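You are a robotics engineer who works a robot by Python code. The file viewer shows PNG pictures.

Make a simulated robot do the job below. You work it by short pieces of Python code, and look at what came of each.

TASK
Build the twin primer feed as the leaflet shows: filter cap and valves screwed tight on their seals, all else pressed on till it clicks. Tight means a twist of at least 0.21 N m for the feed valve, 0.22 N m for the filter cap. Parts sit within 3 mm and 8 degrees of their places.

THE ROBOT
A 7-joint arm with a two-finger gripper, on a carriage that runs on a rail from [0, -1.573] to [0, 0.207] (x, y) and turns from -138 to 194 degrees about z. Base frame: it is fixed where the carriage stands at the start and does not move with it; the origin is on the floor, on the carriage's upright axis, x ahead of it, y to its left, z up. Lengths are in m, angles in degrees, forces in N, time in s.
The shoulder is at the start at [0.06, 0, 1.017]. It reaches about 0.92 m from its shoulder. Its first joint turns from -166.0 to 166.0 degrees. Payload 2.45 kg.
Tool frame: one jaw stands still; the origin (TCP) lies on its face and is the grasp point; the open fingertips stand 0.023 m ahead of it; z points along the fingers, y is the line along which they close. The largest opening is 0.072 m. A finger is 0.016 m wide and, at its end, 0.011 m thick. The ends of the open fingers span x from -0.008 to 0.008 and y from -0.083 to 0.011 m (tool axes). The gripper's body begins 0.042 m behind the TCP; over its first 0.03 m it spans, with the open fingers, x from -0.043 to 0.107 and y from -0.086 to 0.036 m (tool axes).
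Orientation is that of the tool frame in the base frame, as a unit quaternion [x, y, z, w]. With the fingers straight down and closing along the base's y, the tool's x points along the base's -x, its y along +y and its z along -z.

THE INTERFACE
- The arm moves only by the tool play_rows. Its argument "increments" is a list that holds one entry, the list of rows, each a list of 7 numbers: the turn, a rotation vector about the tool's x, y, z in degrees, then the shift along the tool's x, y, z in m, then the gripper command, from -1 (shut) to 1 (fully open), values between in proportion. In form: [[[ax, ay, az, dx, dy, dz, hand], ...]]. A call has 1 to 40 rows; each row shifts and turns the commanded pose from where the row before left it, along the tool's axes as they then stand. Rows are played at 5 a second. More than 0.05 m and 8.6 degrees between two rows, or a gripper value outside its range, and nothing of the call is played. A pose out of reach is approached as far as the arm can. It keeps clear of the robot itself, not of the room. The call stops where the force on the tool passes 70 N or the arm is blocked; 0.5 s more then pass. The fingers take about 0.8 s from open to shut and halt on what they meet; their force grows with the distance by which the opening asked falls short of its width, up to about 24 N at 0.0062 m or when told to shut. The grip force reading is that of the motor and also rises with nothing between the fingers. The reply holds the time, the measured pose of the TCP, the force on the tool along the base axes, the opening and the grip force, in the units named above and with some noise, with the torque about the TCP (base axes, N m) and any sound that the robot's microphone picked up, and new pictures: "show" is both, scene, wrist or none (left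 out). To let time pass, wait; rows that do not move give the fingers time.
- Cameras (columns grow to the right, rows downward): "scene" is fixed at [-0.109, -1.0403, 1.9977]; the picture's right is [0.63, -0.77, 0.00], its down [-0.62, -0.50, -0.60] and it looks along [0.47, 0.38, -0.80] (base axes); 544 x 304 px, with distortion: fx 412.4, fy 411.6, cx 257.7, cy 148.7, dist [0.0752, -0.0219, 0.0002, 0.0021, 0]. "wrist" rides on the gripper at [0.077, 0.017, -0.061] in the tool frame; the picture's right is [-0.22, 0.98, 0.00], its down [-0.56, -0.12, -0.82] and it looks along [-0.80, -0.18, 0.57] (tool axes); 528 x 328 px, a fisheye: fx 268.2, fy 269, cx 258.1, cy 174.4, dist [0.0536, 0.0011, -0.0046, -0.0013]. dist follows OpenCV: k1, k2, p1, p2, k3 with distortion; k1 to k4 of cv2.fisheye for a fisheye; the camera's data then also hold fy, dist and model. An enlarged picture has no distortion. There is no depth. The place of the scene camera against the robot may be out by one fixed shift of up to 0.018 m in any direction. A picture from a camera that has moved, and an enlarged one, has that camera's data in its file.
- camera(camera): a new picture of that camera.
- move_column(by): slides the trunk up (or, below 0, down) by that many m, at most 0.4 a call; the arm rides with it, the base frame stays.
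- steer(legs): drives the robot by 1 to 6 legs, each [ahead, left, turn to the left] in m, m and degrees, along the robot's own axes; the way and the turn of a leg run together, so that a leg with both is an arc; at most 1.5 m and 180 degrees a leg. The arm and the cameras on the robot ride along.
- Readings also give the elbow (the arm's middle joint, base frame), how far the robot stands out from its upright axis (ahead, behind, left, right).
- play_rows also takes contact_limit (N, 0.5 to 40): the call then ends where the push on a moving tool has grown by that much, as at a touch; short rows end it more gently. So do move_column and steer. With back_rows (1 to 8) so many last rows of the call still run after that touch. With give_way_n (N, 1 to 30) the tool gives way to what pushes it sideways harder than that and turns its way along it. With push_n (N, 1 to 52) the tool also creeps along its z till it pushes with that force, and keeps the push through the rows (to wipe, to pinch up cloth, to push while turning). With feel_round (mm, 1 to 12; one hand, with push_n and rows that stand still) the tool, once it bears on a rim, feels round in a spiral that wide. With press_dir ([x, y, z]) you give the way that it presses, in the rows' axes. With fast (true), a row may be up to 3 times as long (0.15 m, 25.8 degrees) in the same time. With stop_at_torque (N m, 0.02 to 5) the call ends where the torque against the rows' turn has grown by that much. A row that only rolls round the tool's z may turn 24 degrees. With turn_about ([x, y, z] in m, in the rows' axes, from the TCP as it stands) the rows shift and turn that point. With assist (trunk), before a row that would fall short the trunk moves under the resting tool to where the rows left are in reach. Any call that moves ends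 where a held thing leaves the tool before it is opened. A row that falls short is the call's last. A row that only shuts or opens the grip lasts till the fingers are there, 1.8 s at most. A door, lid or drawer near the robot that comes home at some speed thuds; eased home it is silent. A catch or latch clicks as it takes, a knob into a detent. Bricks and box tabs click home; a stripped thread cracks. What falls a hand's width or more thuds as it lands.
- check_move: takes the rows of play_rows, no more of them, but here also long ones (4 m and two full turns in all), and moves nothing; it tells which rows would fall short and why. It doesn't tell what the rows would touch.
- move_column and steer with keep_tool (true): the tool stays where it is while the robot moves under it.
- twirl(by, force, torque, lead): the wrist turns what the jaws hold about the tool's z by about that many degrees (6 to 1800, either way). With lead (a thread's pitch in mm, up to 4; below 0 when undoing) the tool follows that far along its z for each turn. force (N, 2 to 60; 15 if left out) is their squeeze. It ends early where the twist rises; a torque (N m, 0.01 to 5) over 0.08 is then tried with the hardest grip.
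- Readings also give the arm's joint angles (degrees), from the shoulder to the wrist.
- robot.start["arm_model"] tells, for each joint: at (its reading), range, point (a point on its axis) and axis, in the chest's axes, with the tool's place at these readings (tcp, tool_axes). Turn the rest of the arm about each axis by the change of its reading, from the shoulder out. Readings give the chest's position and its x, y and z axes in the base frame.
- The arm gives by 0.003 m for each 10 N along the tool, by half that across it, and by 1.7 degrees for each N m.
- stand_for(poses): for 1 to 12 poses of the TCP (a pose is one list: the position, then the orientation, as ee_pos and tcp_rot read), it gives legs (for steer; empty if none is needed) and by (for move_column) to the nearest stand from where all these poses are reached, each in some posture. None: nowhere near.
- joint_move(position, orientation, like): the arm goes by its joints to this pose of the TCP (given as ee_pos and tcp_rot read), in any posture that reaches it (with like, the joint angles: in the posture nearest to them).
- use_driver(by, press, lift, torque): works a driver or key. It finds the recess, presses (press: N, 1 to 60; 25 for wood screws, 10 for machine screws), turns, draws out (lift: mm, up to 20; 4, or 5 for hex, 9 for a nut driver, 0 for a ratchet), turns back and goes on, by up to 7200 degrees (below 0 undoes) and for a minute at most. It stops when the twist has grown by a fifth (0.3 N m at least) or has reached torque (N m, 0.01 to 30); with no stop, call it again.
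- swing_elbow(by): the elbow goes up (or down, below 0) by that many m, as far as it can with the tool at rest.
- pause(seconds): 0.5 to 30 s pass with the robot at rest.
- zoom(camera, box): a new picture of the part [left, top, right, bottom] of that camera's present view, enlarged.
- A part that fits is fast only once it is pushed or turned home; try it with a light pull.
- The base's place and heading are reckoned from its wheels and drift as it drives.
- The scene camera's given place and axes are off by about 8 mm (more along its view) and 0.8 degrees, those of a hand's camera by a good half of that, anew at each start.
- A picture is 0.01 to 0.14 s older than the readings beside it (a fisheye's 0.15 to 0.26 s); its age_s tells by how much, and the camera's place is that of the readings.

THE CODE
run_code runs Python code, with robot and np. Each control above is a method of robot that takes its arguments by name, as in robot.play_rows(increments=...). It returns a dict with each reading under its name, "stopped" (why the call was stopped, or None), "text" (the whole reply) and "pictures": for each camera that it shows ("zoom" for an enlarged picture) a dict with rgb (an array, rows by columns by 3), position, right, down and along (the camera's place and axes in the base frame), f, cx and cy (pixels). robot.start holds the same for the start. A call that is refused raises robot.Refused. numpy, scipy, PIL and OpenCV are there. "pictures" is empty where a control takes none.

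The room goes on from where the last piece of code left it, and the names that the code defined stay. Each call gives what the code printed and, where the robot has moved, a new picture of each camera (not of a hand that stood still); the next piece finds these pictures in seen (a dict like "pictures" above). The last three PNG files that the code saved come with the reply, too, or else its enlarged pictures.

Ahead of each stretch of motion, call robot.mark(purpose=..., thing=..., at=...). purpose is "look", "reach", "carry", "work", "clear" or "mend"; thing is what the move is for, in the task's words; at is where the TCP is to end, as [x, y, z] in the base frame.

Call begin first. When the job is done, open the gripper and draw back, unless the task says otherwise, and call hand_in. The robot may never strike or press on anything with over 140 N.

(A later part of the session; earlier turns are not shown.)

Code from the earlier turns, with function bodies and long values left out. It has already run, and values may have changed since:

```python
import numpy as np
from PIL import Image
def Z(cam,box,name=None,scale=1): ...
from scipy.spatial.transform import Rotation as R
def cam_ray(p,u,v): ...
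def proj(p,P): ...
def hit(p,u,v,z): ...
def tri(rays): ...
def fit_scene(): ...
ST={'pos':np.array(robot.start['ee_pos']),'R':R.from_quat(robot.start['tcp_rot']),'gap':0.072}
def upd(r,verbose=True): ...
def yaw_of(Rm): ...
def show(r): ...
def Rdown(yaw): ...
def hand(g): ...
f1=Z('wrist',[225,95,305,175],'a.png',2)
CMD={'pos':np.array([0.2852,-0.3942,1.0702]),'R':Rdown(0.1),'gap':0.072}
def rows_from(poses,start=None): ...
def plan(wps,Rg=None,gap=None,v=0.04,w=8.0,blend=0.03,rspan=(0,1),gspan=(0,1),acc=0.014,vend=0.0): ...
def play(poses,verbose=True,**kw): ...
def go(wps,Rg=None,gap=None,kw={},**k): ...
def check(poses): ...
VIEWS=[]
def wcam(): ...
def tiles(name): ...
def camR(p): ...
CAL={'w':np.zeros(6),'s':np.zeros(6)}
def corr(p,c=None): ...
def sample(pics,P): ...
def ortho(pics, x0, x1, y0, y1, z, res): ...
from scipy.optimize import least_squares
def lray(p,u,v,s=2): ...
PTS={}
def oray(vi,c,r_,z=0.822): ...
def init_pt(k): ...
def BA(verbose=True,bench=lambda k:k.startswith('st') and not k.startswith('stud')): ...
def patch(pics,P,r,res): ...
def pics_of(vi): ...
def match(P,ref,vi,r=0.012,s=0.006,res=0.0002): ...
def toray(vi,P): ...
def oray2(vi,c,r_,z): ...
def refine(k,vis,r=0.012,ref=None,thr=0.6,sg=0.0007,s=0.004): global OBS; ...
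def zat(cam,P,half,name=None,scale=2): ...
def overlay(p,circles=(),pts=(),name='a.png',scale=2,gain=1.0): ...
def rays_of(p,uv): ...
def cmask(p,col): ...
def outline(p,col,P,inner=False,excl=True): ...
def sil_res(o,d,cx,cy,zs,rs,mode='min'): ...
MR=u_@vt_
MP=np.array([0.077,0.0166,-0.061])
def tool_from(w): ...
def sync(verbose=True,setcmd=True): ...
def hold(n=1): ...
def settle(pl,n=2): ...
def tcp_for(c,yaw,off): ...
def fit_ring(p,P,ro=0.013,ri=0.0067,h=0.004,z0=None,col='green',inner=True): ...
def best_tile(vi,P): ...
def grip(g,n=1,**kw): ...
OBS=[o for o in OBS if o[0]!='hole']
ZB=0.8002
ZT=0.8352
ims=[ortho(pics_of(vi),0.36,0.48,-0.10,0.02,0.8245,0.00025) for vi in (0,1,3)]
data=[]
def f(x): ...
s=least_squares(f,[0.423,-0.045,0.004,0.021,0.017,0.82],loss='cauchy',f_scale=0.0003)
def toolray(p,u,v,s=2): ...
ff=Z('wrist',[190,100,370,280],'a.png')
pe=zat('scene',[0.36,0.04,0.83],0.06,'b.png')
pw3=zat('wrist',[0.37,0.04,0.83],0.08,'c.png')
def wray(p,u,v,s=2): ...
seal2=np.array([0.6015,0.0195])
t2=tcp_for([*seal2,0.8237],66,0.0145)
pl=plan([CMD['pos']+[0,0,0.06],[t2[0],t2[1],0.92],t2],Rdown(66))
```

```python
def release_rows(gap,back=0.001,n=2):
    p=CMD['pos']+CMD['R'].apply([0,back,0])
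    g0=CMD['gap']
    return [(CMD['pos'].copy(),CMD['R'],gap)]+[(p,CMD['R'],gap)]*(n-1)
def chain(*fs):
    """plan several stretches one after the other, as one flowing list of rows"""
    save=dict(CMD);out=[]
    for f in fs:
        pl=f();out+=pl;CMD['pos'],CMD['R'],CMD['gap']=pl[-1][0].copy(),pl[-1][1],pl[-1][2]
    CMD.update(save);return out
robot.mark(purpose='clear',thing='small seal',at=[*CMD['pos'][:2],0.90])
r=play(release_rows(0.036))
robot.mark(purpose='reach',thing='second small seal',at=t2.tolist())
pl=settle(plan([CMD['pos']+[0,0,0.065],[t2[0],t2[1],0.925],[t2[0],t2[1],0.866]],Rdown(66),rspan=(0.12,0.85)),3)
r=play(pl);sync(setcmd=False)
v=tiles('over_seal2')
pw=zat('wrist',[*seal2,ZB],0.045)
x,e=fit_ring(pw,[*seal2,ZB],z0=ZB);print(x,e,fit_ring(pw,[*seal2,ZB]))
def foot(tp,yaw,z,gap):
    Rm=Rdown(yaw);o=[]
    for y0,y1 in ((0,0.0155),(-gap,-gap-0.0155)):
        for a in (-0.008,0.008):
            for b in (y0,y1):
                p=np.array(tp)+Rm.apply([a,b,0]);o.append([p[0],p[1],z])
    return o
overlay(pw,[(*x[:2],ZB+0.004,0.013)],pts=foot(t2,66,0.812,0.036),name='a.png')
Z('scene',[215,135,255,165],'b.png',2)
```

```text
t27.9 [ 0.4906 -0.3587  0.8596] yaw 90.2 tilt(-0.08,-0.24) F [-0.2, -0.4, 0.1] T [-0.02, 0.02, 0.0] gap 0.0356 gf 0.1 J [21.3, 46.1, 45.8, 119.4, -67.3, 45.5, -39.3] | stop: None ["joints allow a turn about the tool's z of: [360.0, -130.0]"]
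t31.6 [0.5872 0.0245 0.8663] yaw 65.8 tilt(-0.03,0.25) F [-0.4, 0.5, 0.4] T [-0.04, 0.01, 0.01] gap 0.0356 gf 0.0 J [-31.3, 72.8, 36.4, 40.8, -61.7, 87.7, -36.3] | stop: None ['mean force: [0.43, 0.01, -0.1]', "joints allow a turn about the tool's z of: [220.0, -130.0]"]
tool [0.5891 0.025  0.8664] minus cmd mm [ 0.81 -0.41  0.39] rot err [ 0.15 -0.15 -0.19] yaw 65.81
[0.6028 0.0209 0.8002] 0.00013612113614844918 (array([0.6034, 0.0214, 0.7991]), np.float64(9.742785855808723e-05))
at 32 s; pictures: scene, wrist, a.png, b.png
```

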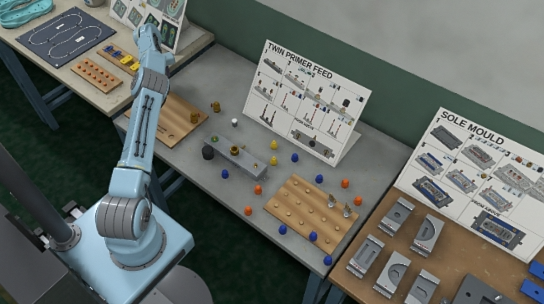

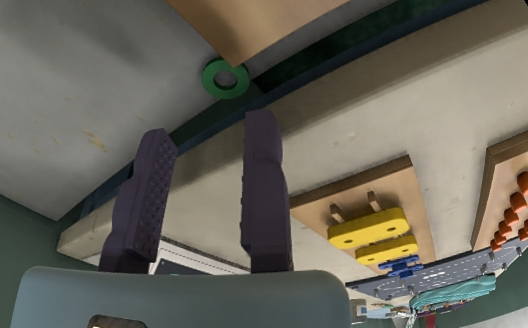

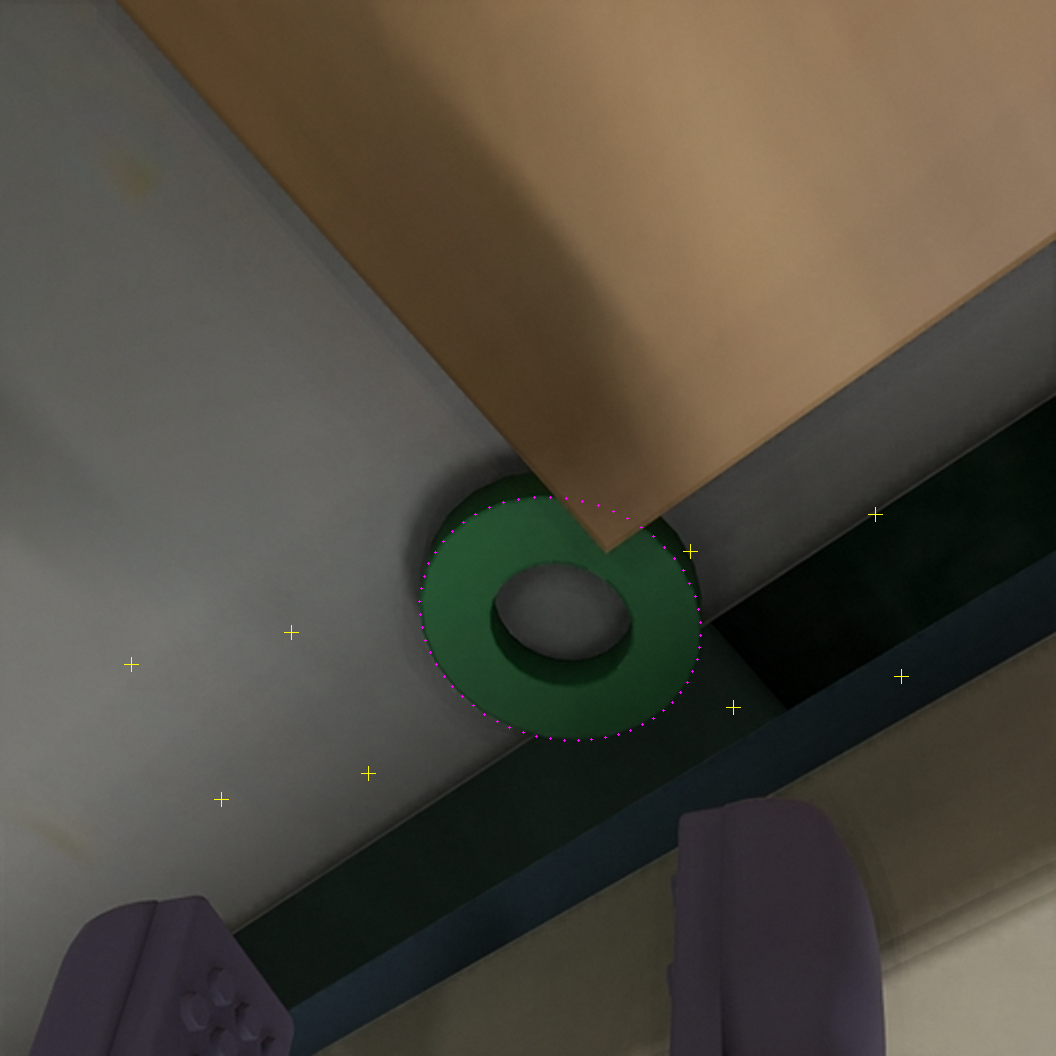

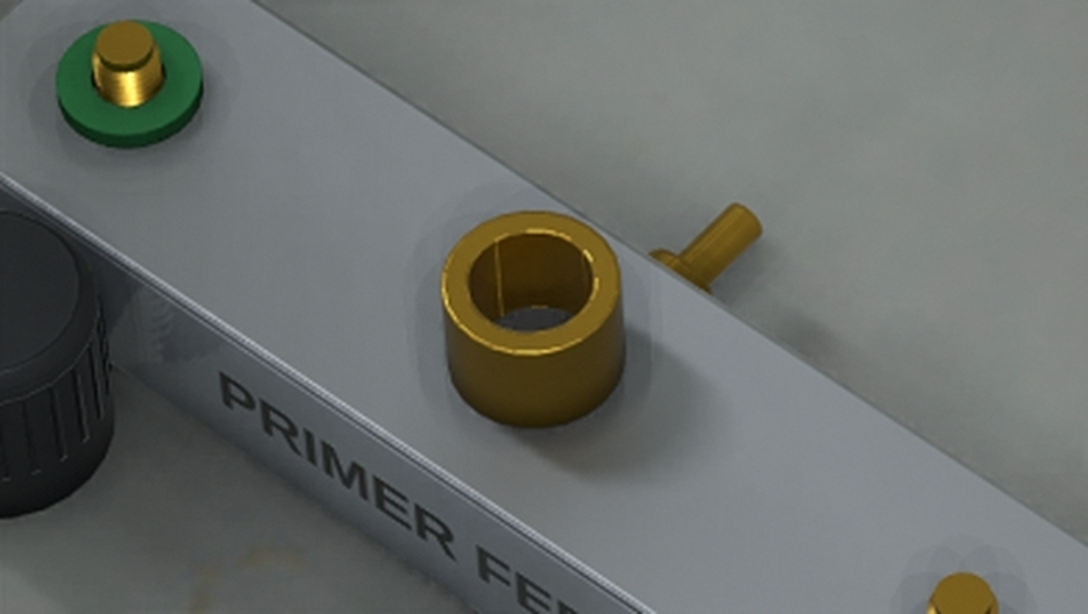

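```python
def whit(p,u,v,z,s=2):
    o,d=wray(p,u,v,s);return o+d*(z-o[2])/d[2]
print('corner',whit(pw,607,552,0.812),'board edge',whit(pw,1050,238,0.812),'nb',whit(pw,1050,637,0.809),whit(pw,500,950,0.809),'nb top',whit(pw,1050,872,0.837),'own edge',whit(pw,1050,398,0.80))
seal2=np.array([0.6030,0.0211]);want=tcp_for([*seal2,0],66,0.0142);print(want,np.array(foot(want,66,0,0.036))[:4])
d=(want-ST['tp'])[:2];print(d)
```

```text
corner [0.5906 0.014  0.812 ] board edge [0.5499 0.0142 0.812 ] nb [0.5655 0.0454 0.809 ] [0.6341 0.0455 0.809 ] nb top [0.5688 0.0451 0.837 ] own edge [0.5569 0.0308 0.8   ]
[0.59   0.0269 0.    ] [[0.5933 0.0342 0.    ]
 [0.5791 0.0405 0.    ]
 [0.5868 0.0196 0.    ]
 [0.5726 0.0259 0.    ]]
[0.001  0.0019]
at 32 s; pictures: none, as the robot has not moved
```

```python
def after_stop():
    """the commanded pose lies where the tool got to, along a vertical line"""
    p,_=tool_from(wcam());CMD['pos'][2]=(ST['pos'][2]+p[2])/2
def down_to(z_slow,z_end,xy=None,lim=3,v=0.002,vfast=0.005):
    xy=CMD['pos'][:2] if xy is None else xy
    def a():
        h=CMD['pos'][2]-z_slow
        return plan([[*xy,z_slow+h*0.6],[*xy,z_slow]],v=vfast,acc=vfast,vend=1) if h>0.001 else []
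    f=[a] if CMD['pos'][2]-z_slow>0.001 else []
    pl=chain(*f,lambda:plan([[*xy,z_end]],v=v,acc=v,vend=1))
    r=play(pl,contact_limit=lim)
    if r['stopped']: after_stop()
    return r
r=down_to(0.828,0.819,CMD['pos'][:2]+d,lim=3,v=0.0015)
sync(setcmd=False)
pw=zat('wrist',[*seal2,ZB],0.035,'a.png');x,e=fit_ring(pw,[*seal2,ZB]);print(x,e,ST['tR'].inv().apply(x-ST['tp']))
```

```text
t35.0 [0.5897 0.0255 0.8232] yaw 65.8 tilt(0.03,0.16) F [0.1, 1.1, -0.8] T [-0.01, 0.01, 0.02] gap 0.0356 gf 0.1 J [-31.2, 76.8, 37.7, 39.8, -63.3, 84.6, -34.5] | stop: stopped in row 14: the force on the tool changed by as much as was asked; the commanded pose now lies on the row's line, as far along as the tool got ["joints allow a turn about the tool's z of: [220.0, -140.0]", "stopped in row 14: the force on the tool changed by as much as was asked; the commanded pose now lies on the row's line, as far along as the tool got"]
tool [0.5896 0.0257 0.825 ] minus cmd mm [ 0.4  -1.56  0.92] rot err [ 0.13 -0.24 -0.26] yaw 65.74
[0.6031 0.021  0.8008] 0.0012860392109974913 [-0.0012 -0.0141  0.0243]
at 35 s; pictures: scene, wrist, a.png
```

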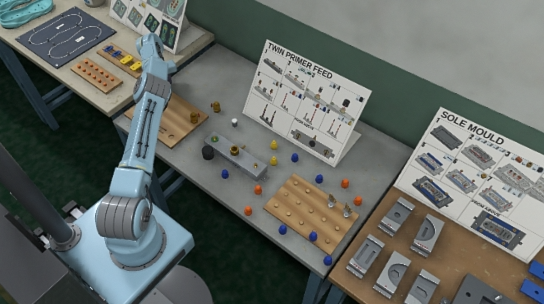

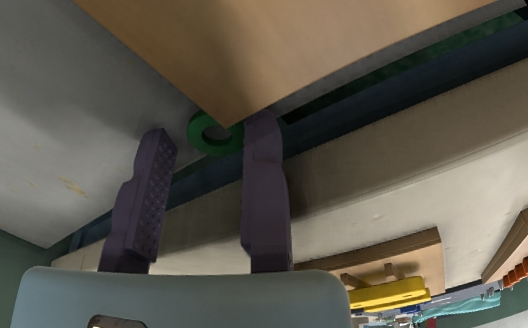

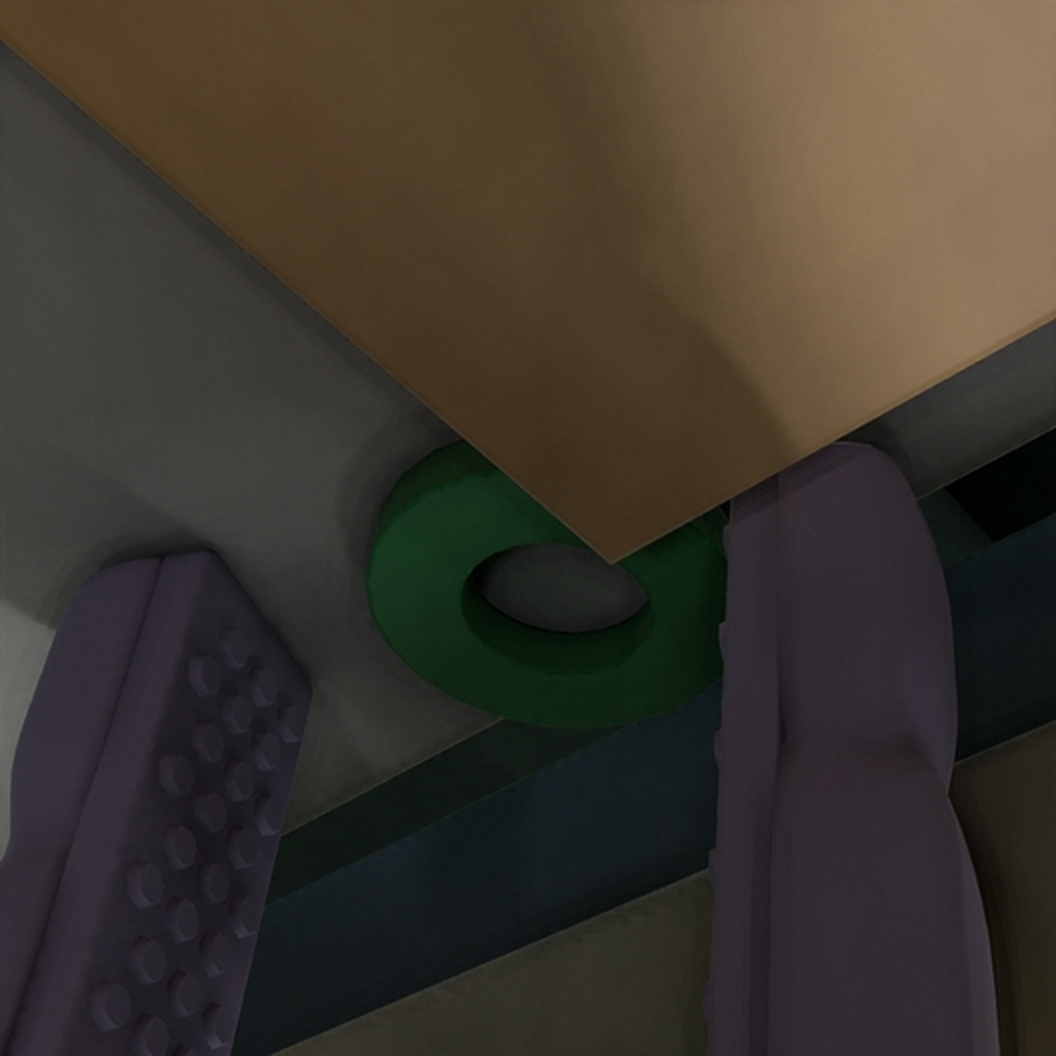

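```python
def close_on(w,short=0.005,pre=0.003,dz=0.0):
    p=CMD['pos']+[0,0,dz]
    return play([(p,CMD['R'],w+pre),(p,CMD['R'],w-short),(p,CMD['R'],w-short)])
r=close_on(0.026)
assert 0.022<r['finger_gap']<0.026
studB=np.array([0.5033,-0.5481])
tgt=tcp_for([*studB,0.895],66,0.0122)
robot.mark(purpose='carry',thing='second small seal',at=[*tgt[:2],0.859])
pl=chain(lambda:plan([CMD['pos']+[0.0005,0,0.018]],v=0.007,acc=0.004,vend=1),lambda:settle(plan([[*CMD['pos'][:2],0.925],[*tgt[:2],0.925],tgt],v=0.04),3))
r=play(pl);sync(setcmd=False)
v=tiles('over_studB')
pw=zat('wrist',[*studB,0.855],0.03)
overlay(pw,[(*studB,0.8488,0.005),(*studB,ZT,0.006)],name='a.png')
pin=ST['tp']+ST['tR'].apply([0,-0.0122,0.0238]);x,e=fit_ring(pw,pin);print(x,e,ST['tR'].inv().apply(x-ST['tp']))
```

```text
t36.1 [0.5897 0.0254 0.8231] yaw 65.8 tilt(0.03,0.16) F [0.2, -0.1, -0.3] T [0.01, -0.01, -0.02] gap 0.0251 gf 14.1 J [-31.2, 76.8, 37.7, 39.9, -63.3, 84.5, -34.5] | stop: None ['mean force: [0.16, 0.0, 0.13]', "joints allow a turn about the tool's z of: [220.0, -140.0]"]
t41.5 [ 0.4911 -0.5444  0.8946] yaw 65.8 tilt(0.03,0.16) F [-0.4, 0.0, 1.6] T [-0.01, 0.0, -0.02] gap 0.0251 gf 13.8 J [43.4, 39.4, 41.8, 118.5, -54.4, 44.4, -49.8] | stop: None ['mean force: [0.3, 0.19, -0.26]', "joints allow a turn about the tool's z of: [360.0, -130.0]"]
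tool [ 0.4901 -0.5451  0.8939] minus cmd mm [-2.06 -1.97 -1.08] rot err [ 0.22 -0.1  -0.28] yaw 65.72
[ 0.5022 -0.5495  0.8706] 0.00012106868872634137 [-0.0009 -0.0128  0.0233]
at 41 s; pictures: scene, wrist, a.png
```

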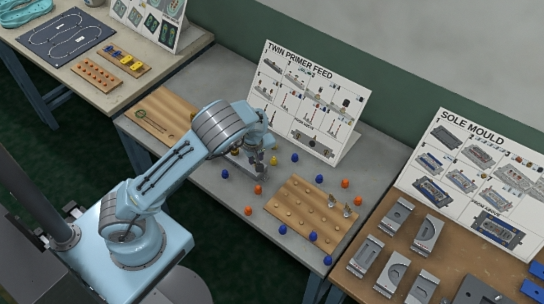

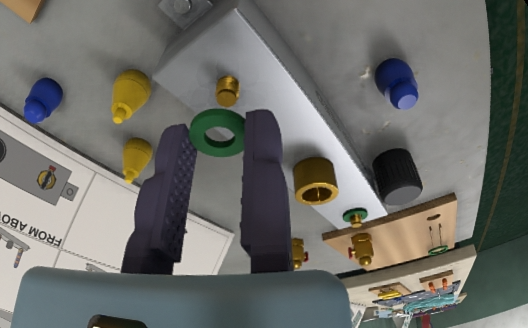

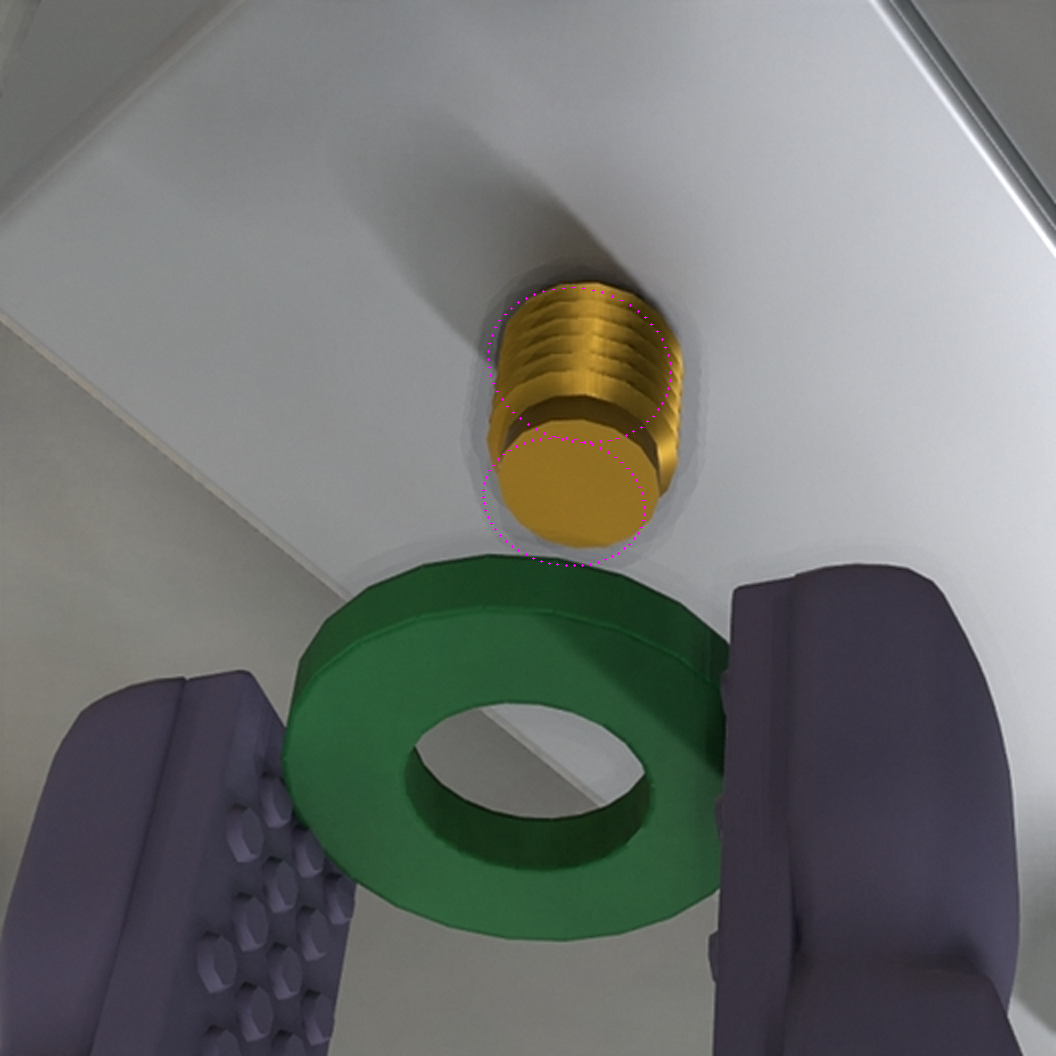

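```python
vi=len(VIEWS)-1;print(vi,VIEWS[vi]['name'])
pa_=zat('wrist',[0.503,-0.358,0.843],0.02);pb_=zat('wrist',[0.503,-0.453,0.85],0.028)
overlay(pa_,[(*PTS['studA'],0.005)],name='a.png');overlay(pb_,[(0.5031,-0.4532,0.857,0.0155),(0.5031,-0.4532,0.857,0.0105),(0.5031,-0.4532,ZT,0.0155)],name='b.png')
pc_=zat('wrist',PTS['blue1T']-[0,0,0.015],0.03);overlay(pc_,[(*PTS['blue1T'],0.005)],name='c.png')
for z in (0.8475,0.8485,0.8493): print(whit(pw,578,484,z))
```

```text
5 over_studB
[ 0.5024 -0.548   0.8475]
[ 0.5017 -0.5485  0.8485]
[ 0.5013 -0.549   0.8493]
at 41 s; pictures: a.png, b.png, c.png
```

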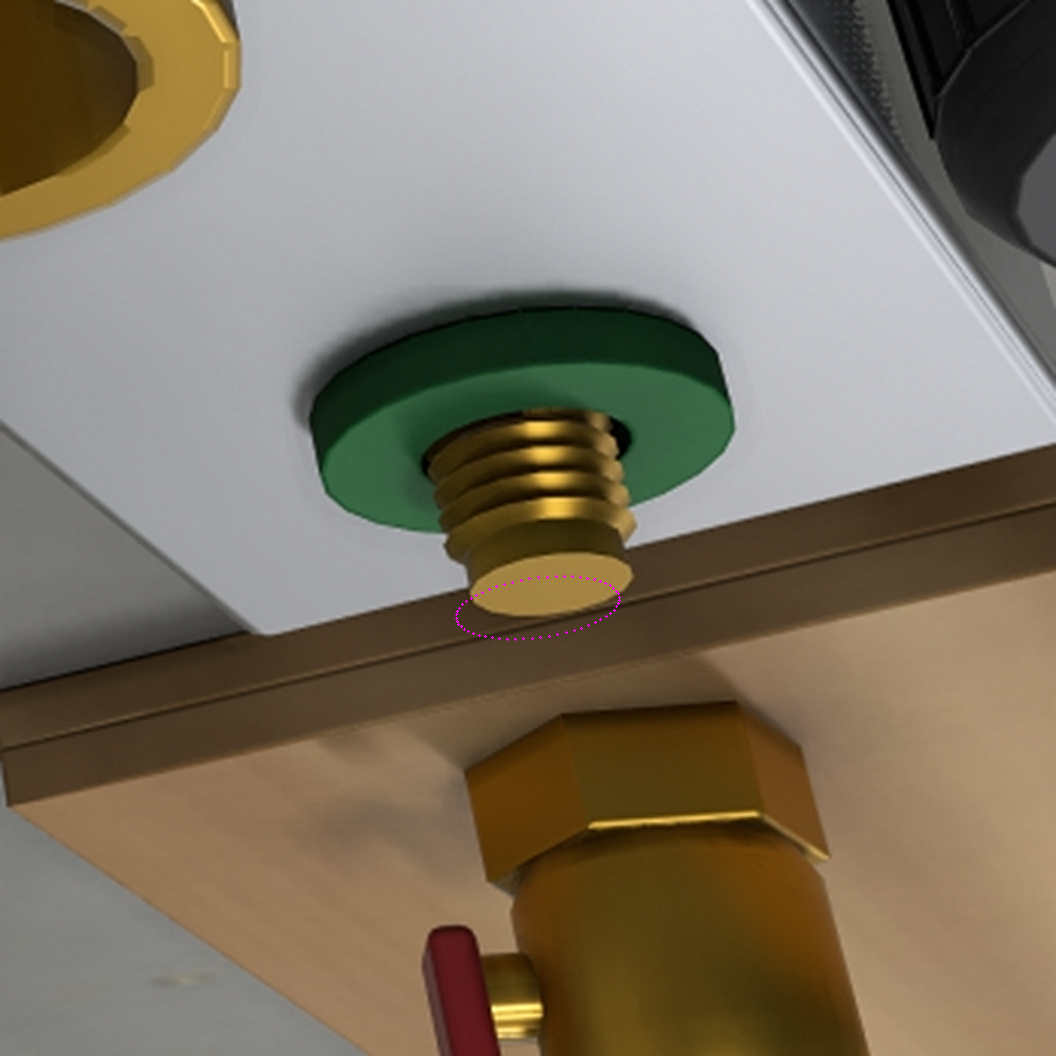

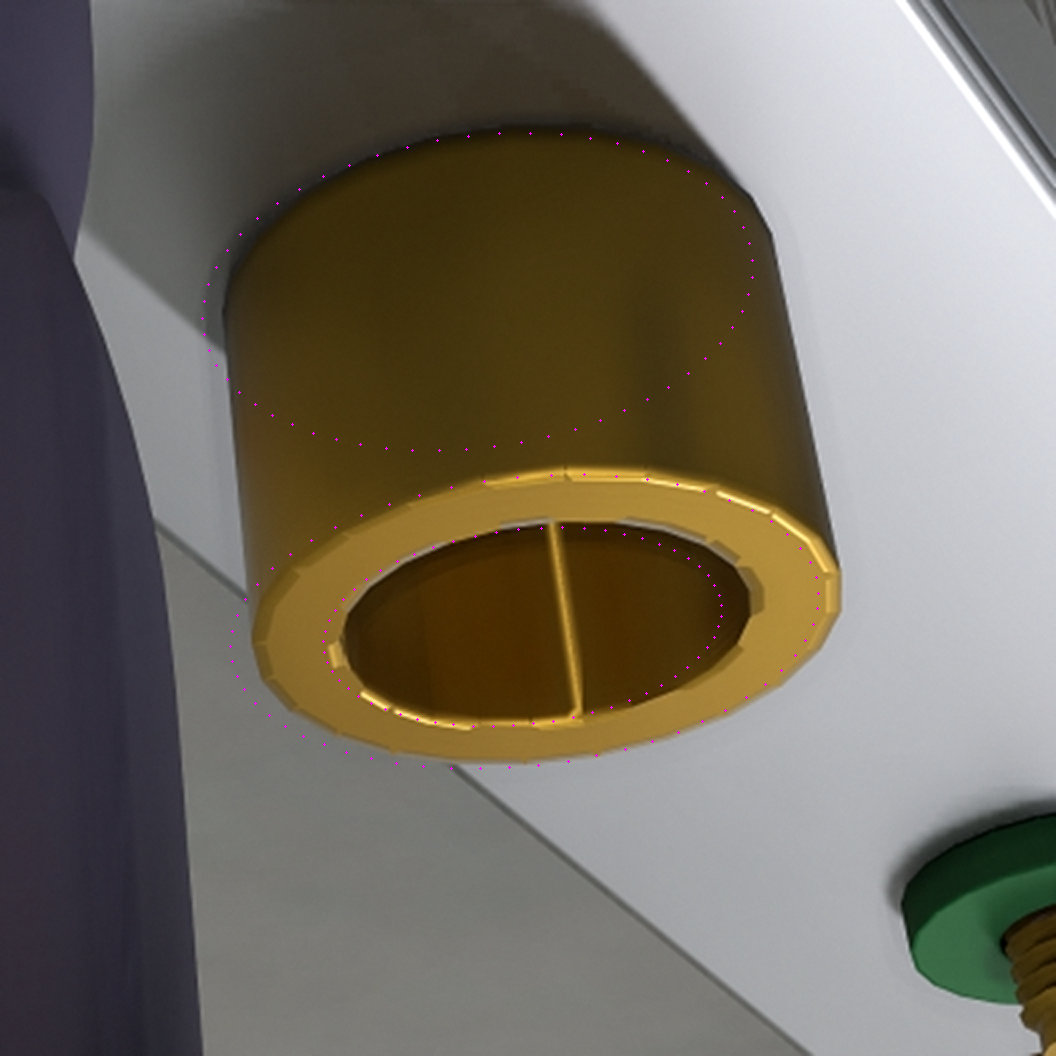

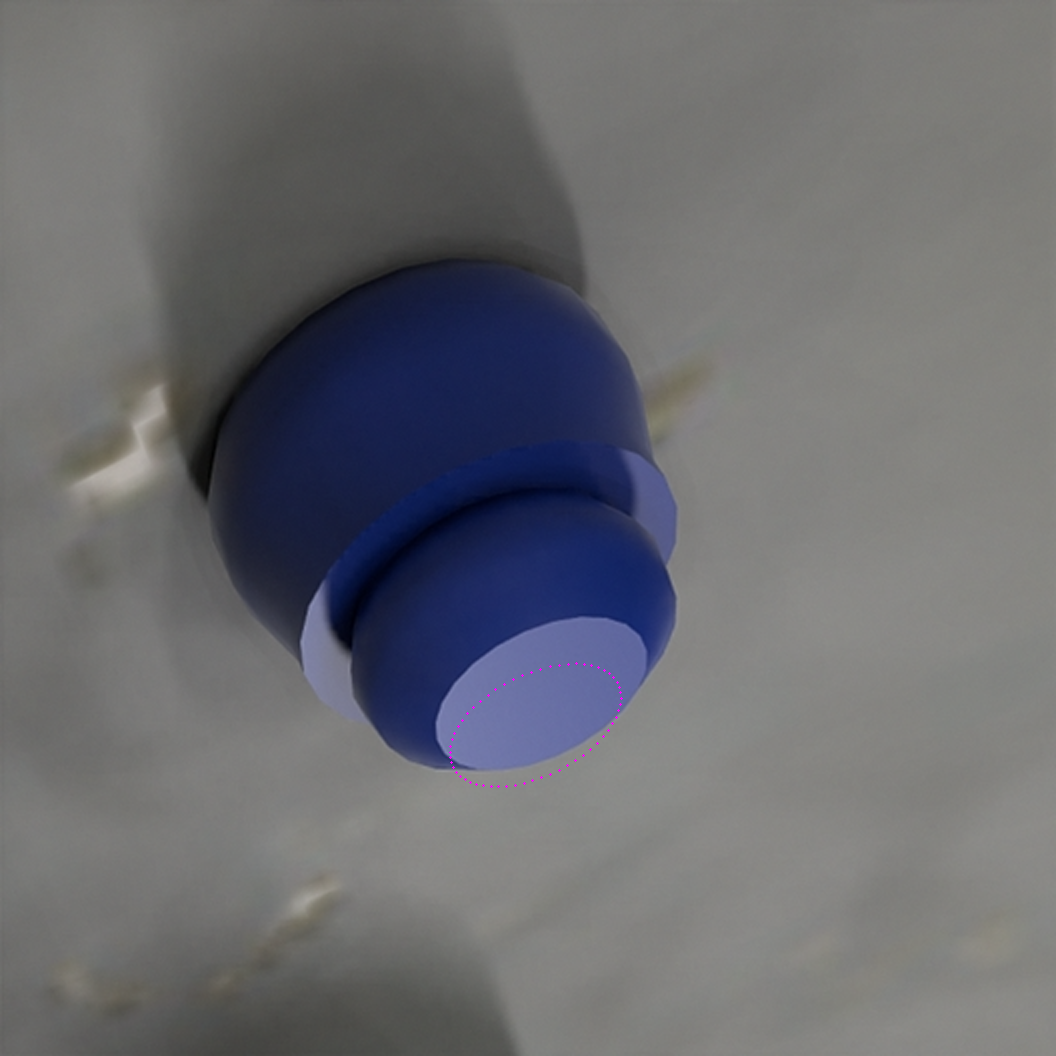

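```python
OBS+=[('studB',vi,lray(pw,578,484),0.0005),('studA',vi,lray(pa_,551,584),0.0005),('blue1T',vi,lray(pc_,542,693),0.0005)]
r=down_to(0.8745,0.855,CMD['pos'][:2]+[0,0.0013],lim=3,v=0.002)
r=robot.pause(seconds=0.5);upd(r);sync(setcmd=False)
pw=zat('wrist',[*studB,0.84],0.03,'a.png')
```

```text
t44.8 [ 0.491  -0.5427  0.8596] yaw 65.8 tilt(0.03,0.16) F [0.7, 0.7, -0.2] T [-0.04, -0.04, 0.0] gap 0.0251 gf 13.6 J [40.1, 42.7, 37.5, 119.3, -57.5, 39.4, -44.4] | stop: stopped in row 14: the force on the tool changed by as much as was asked; the commanded pose now lies on the row's line, as far along as the tool got ["joints allow a turn about the tool's z of: [360.0, -130.0]", "stopped in row 14: the force on the tool changed by as much as was asked; the commanded pose now lies on the row's line, as far along as the tool got"]
t45.3 [ 0.4911 -0.5427  0.8596] yaw 65.8 tilt(0.03,0.16) F [0.6, -0.5, 0.7] T [0.01, 0.02, 0.04] gap 0.0251 gf 14.4 J [40.1, 42.7, 37.5, 119.2, -57.5, 39.4, -44.4] | stop: None ['mean force: [-0.14, -0.28, 0.32]']
tool [ 0.4915 -0.5425  0.8612] minus cmd mm [-0.63 -0.66  0.78] rot err [ 0.26 -0.08 -0.32] yaw 65.68
at 45 s; pictures: scene, wrist, a.png
```

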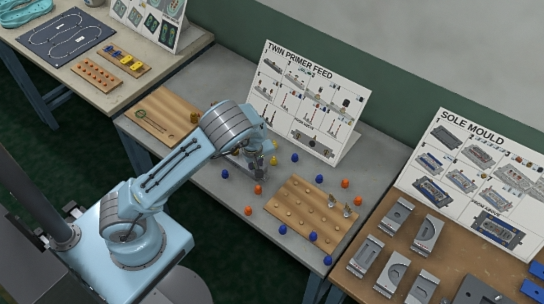

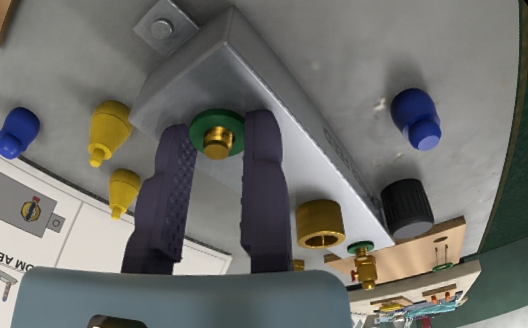

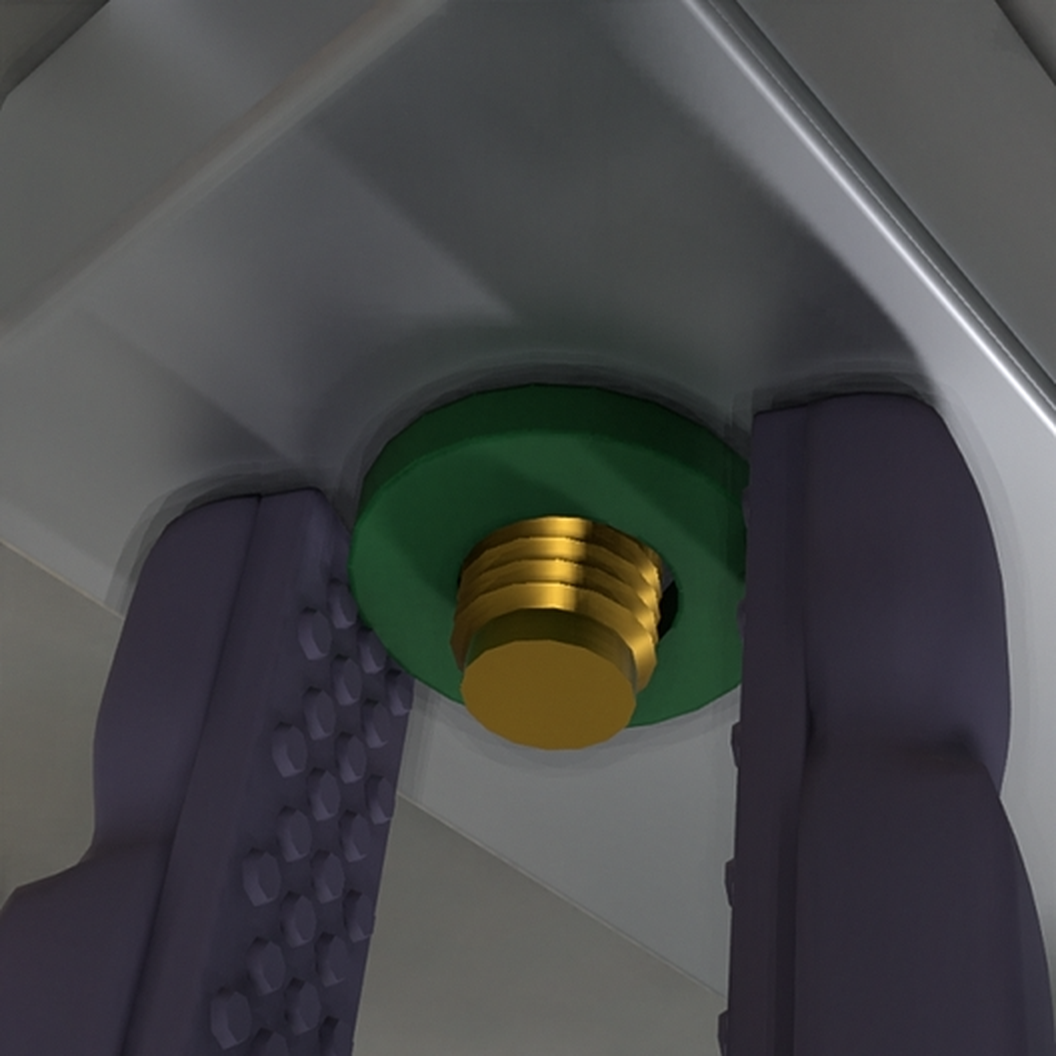

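```python
robot.mark(purpose='clear',thing='second small seal',at=[*CMD['pos'][:2],0.90])
r=play(release_rows(0.036),verbose=False)
ring=np.array([0.4262,-0.043]);t3=tcp_for([*ring,0.875],90,0.0205+0.002)
robot.mark(purpose='reach',thing='big seal',at=[*t3[:2],0.8425])
pl=settle(plan([CMD['pos']+[0,0,0.06],[t3[0],t3[1],0.92],t3],Rdown(90),0.052,rspan=(0.1,0.85),gspan=(0.1,0.7)),3)
r=play(pl);sync(setcmd=False)
v=tiles('over_ring')
pw=zat('wrist',[*ring,0.822],0.04)
a=rays_of(pw,outline(pw,'green',[*ring,0.822]));b=rays_of(pw,outline(pw,'green',[*ring,0.822],True))
ps_=zat('scene',[*ring,0.822],0.04,'b.png')
def f(x,z0):
    zs=np.linspace(z0,z0+x[2],5)
    return np.r_[sil_res(*a,x[0],x[1],zs,np.full(5,x[3])),sil_res(*b,x[0],x[1],zs,np.full(5,x[4]),'max')]
for z0 in (0.818,0.82,0.822):
    s=least_squares(f,[*ring,0.004,0.021,0.017],args=(z0,),loss='cauchy',f_scale=0.0003);print(z0,s.x,np.median(np.abs(s.fun)))
    if z0==0.82: x=s.x
overlay(pw,[(*x[:2],0.82+x[2],x[3]),(*x[:2],0.82+x[2],x[4])],name='a.png')
```

```text
t50.2 [ 0.4042 -0.0436  0.8748] yaw 90.0 tilt(0.24,-0.08) F [0.8, -0.2, 1.0] T [0.01, -0.02, 0.02] gap 0.052 gf 0.1 J [-21.8, 51.4, 43.6, 99.2, -61.2, 57.1, -18.3] | stop: None ['mean force: [-0.13, 0.06, -0.25]', "joints allow a turn about the tool's z of: [340.0, -160.0]"]
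tool [ 0.4035 -0.0434  0.8739] minus cmd mm [-0.23 -0.45 -1.13] rot err [ 0.05 -0.34 -0.01] yaw 89.99
0.818 [ 0.4263 -0.043   0.0034  0.0204  0.0164] 9.63400768547451e-05
0.82 [ 0.4255 -0.0443  0.0033  0.0201  0.0161] 9.497128530811666e-05
0.822 [ 0.4248 -0.0457  0.0033  0.0197  0.0158] 9.364653270417175e-05
at 50 s; pictures: scene, wrist, b.png, a.png
```

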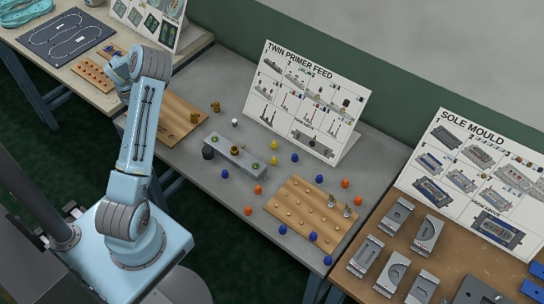

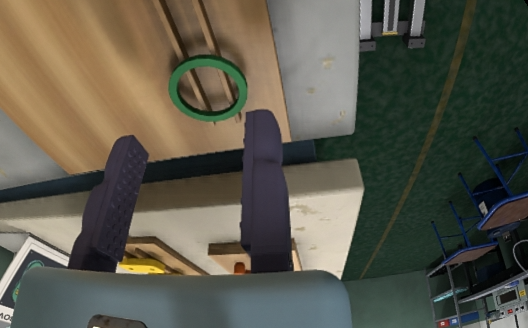

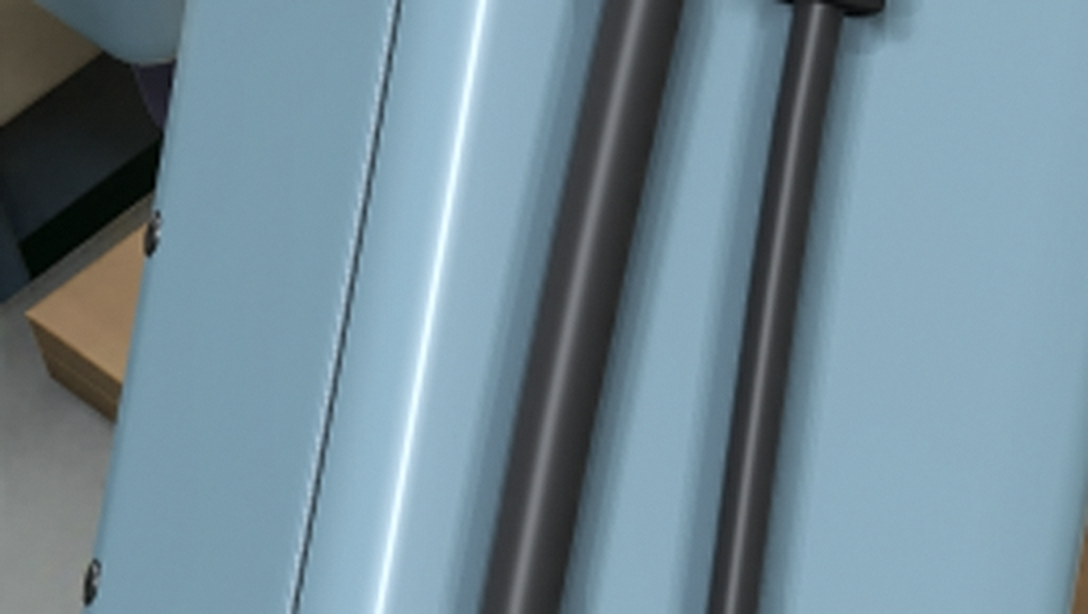

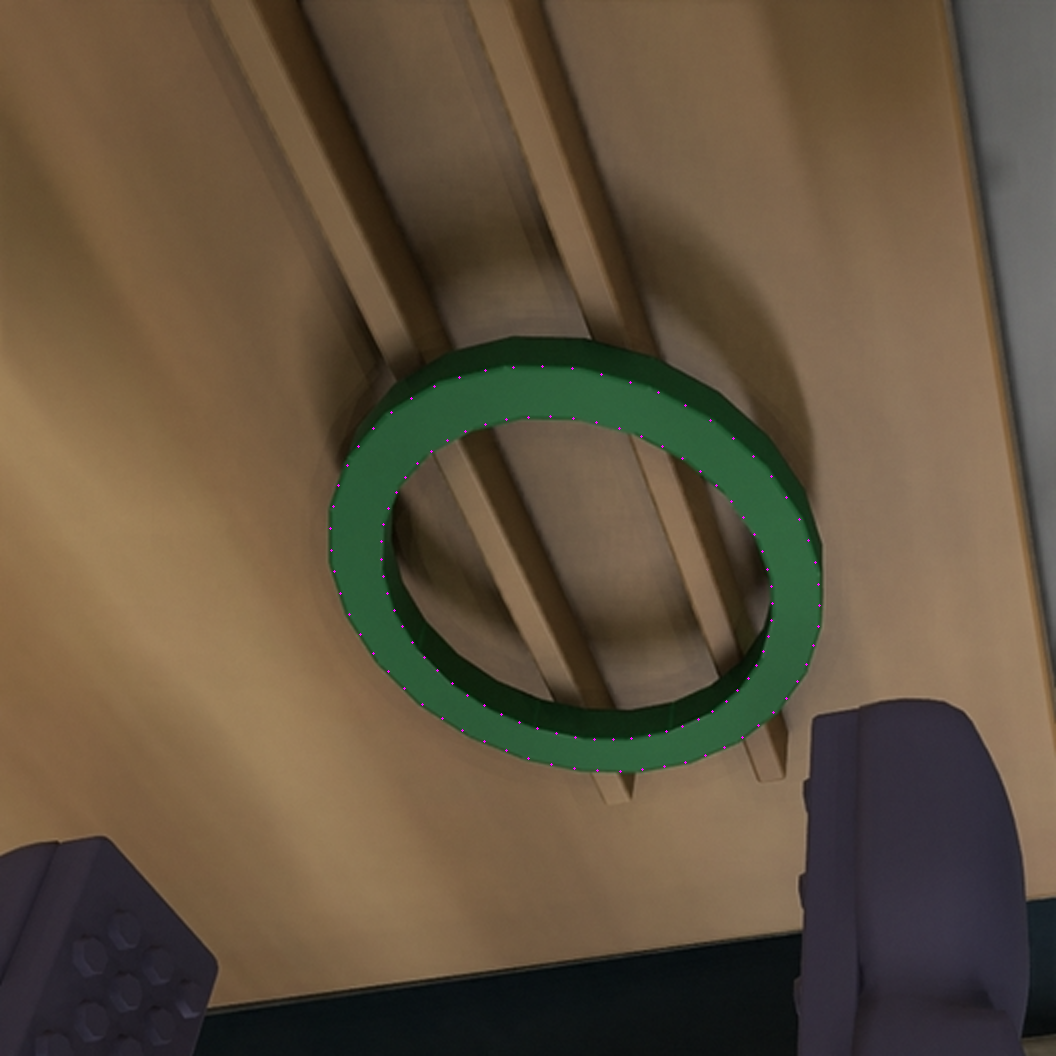

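```python
r=go([[CMD['pos'][0]+0.0005,CMD['pos'][1]+0.0003,0.842]],v=0.012,acc=0.005)
r=close_on(0.041);sync(setcmd=False)
pw=zat('wrist',[*ring,0.822],0.04,'a.png')
RG=dict(ro=0.0204,ri=0.0164,h=0.0034)
x,e=fit_ring(pw,[*ring,0.82],**RG);print(x,e,ST['tR'].inv().apply(x-ST['tp']))
```

```text
t51.7 [ 0.4041 -0.044   0.8404] yaw 90.0 tilt(0.24,-0.08) F [-0.9, 0.2, 0.1] T [0.0, 0.0, 0.01] gap 0.052 gf 0.1 J [-23.1, 54.3, 41.3, 99.5, -62.8, 53.3, -15.3] | stop: None ["joints allow a turn about the tool's z of: [330.0, -160.0]"]
t52.8 [ 0.4041 -0.044   0.8404] yaw 90.0 tilt(0.24,-0.08) F [0.7, 0.5, 1.3] T [0.03, -0.03, -0.01] gap 0.0401 gf 13.8 J [-23.1, 54.3, 41.3, 99.5, -62.9, 53.3, -15.3] | stop: None ['mean force: [0.22, 0.02, 0.06]', "joints allow a turn about the tool's z of: [330.0, -160.0]"]
tool [ 0.4045 -0.0441  0.8415] minus cmd mm [ 0.27 -1.37 -0.54] rot err [ 0.13 -0.32 -0.02] yaw 89.98
[ 0.425  -0.0426  0.8194] 0.0002544972355510121 [-0.0014 -0.0204  0.0222]
at 53 s; pictures: scene, wrist, a.png
```

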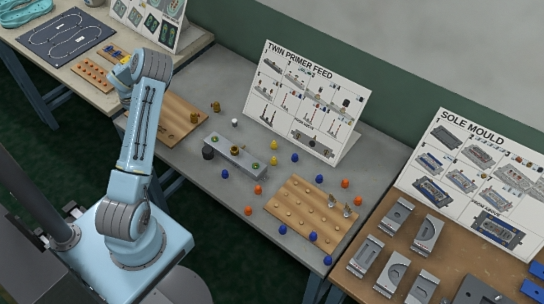

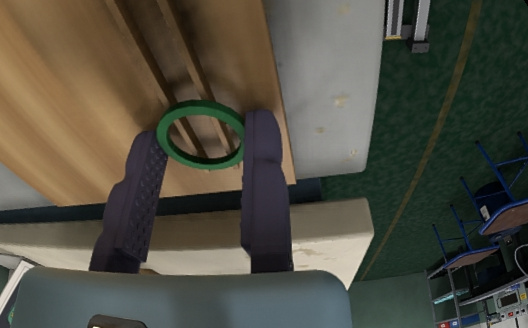

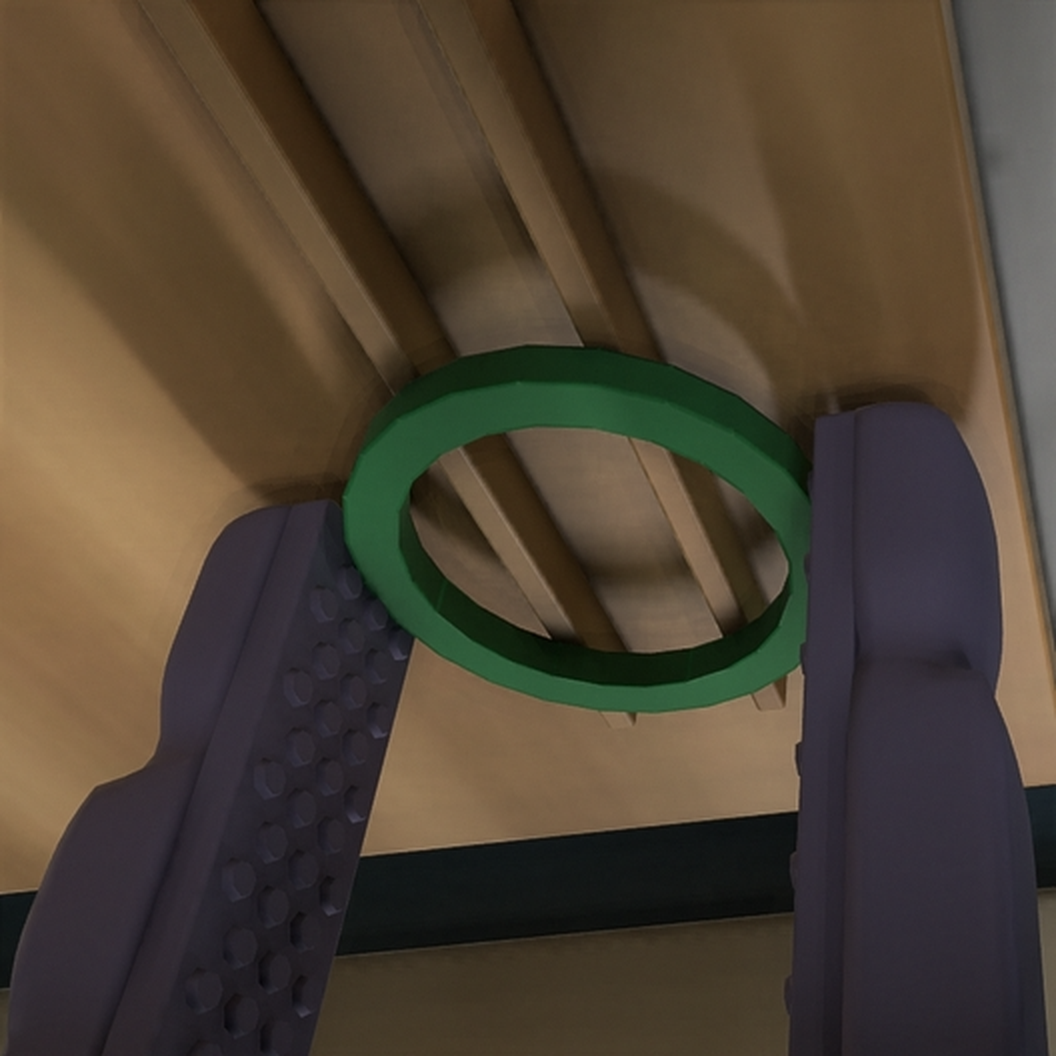

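```python
boss=np.array([0.5028,-0.4531]);ZT=0.836
inh=np.array([-0.001,-0.0203,0.0222])
tgt=np.array([*boss,0.868])-Rdown(90).apply(inh)
robot.mark(purpose='carry',thing='big seal',at=[*tgt[:2],0.86])
pl=settle(plan([[*CMD['pos'][:2],0.912],[*tgt[:2],0.912],tgt],v=0.04),3)
r=play(pl);sync(setcmd=False)
v=tiles('over_boss')
pw=zat('wrist',[*boss,0.857],0.035)
pin=ST['tp']+ST['tR'].apply(inh);x,e=fit_ring(pw,pin,**RG);print(x,e,ST['tR'].inv().apply(x-ST['tp']))
overlay(pw,[(*boss,0.857,0.0155),(*boss,0.857,0.0105),(*boss,ZT,0.0155),(*x[:2],x[2]+0.0034,0.0204),(*x[:2],x[2]+0.0034,0.0164)],name='a.png')
```

```text
t56.5 [ 0.4826 -0.4548  0.8896] yaw 90.0 tilt(-0.08,-0.24) F [0.5, -0.1, -0.1] T [0.03, -0.01, 0.0] gap 0.0401 gf 13.6 J [34.2, 39.8, 45.1, 122.2, -59.5, 43.9, -56.5] | stop: None ['mean force: [0.13, 0.07, -0.56]', "joints allow a turn about the tool's z of: [360.0, -120.0]"]
tool [ 0.4822 -0.4548  0.8907] minus cmd mm [-0.3  -0.72  0.55] rot err [-0.13 -0.06  0.05] yaw 90.05
[ 0.5029 -0.4527  0.8675] 0.0002571994721184412 [-0.0021 -0.0207  0.0233]
at 57 s; pictures: scene, wrist, a.png
```

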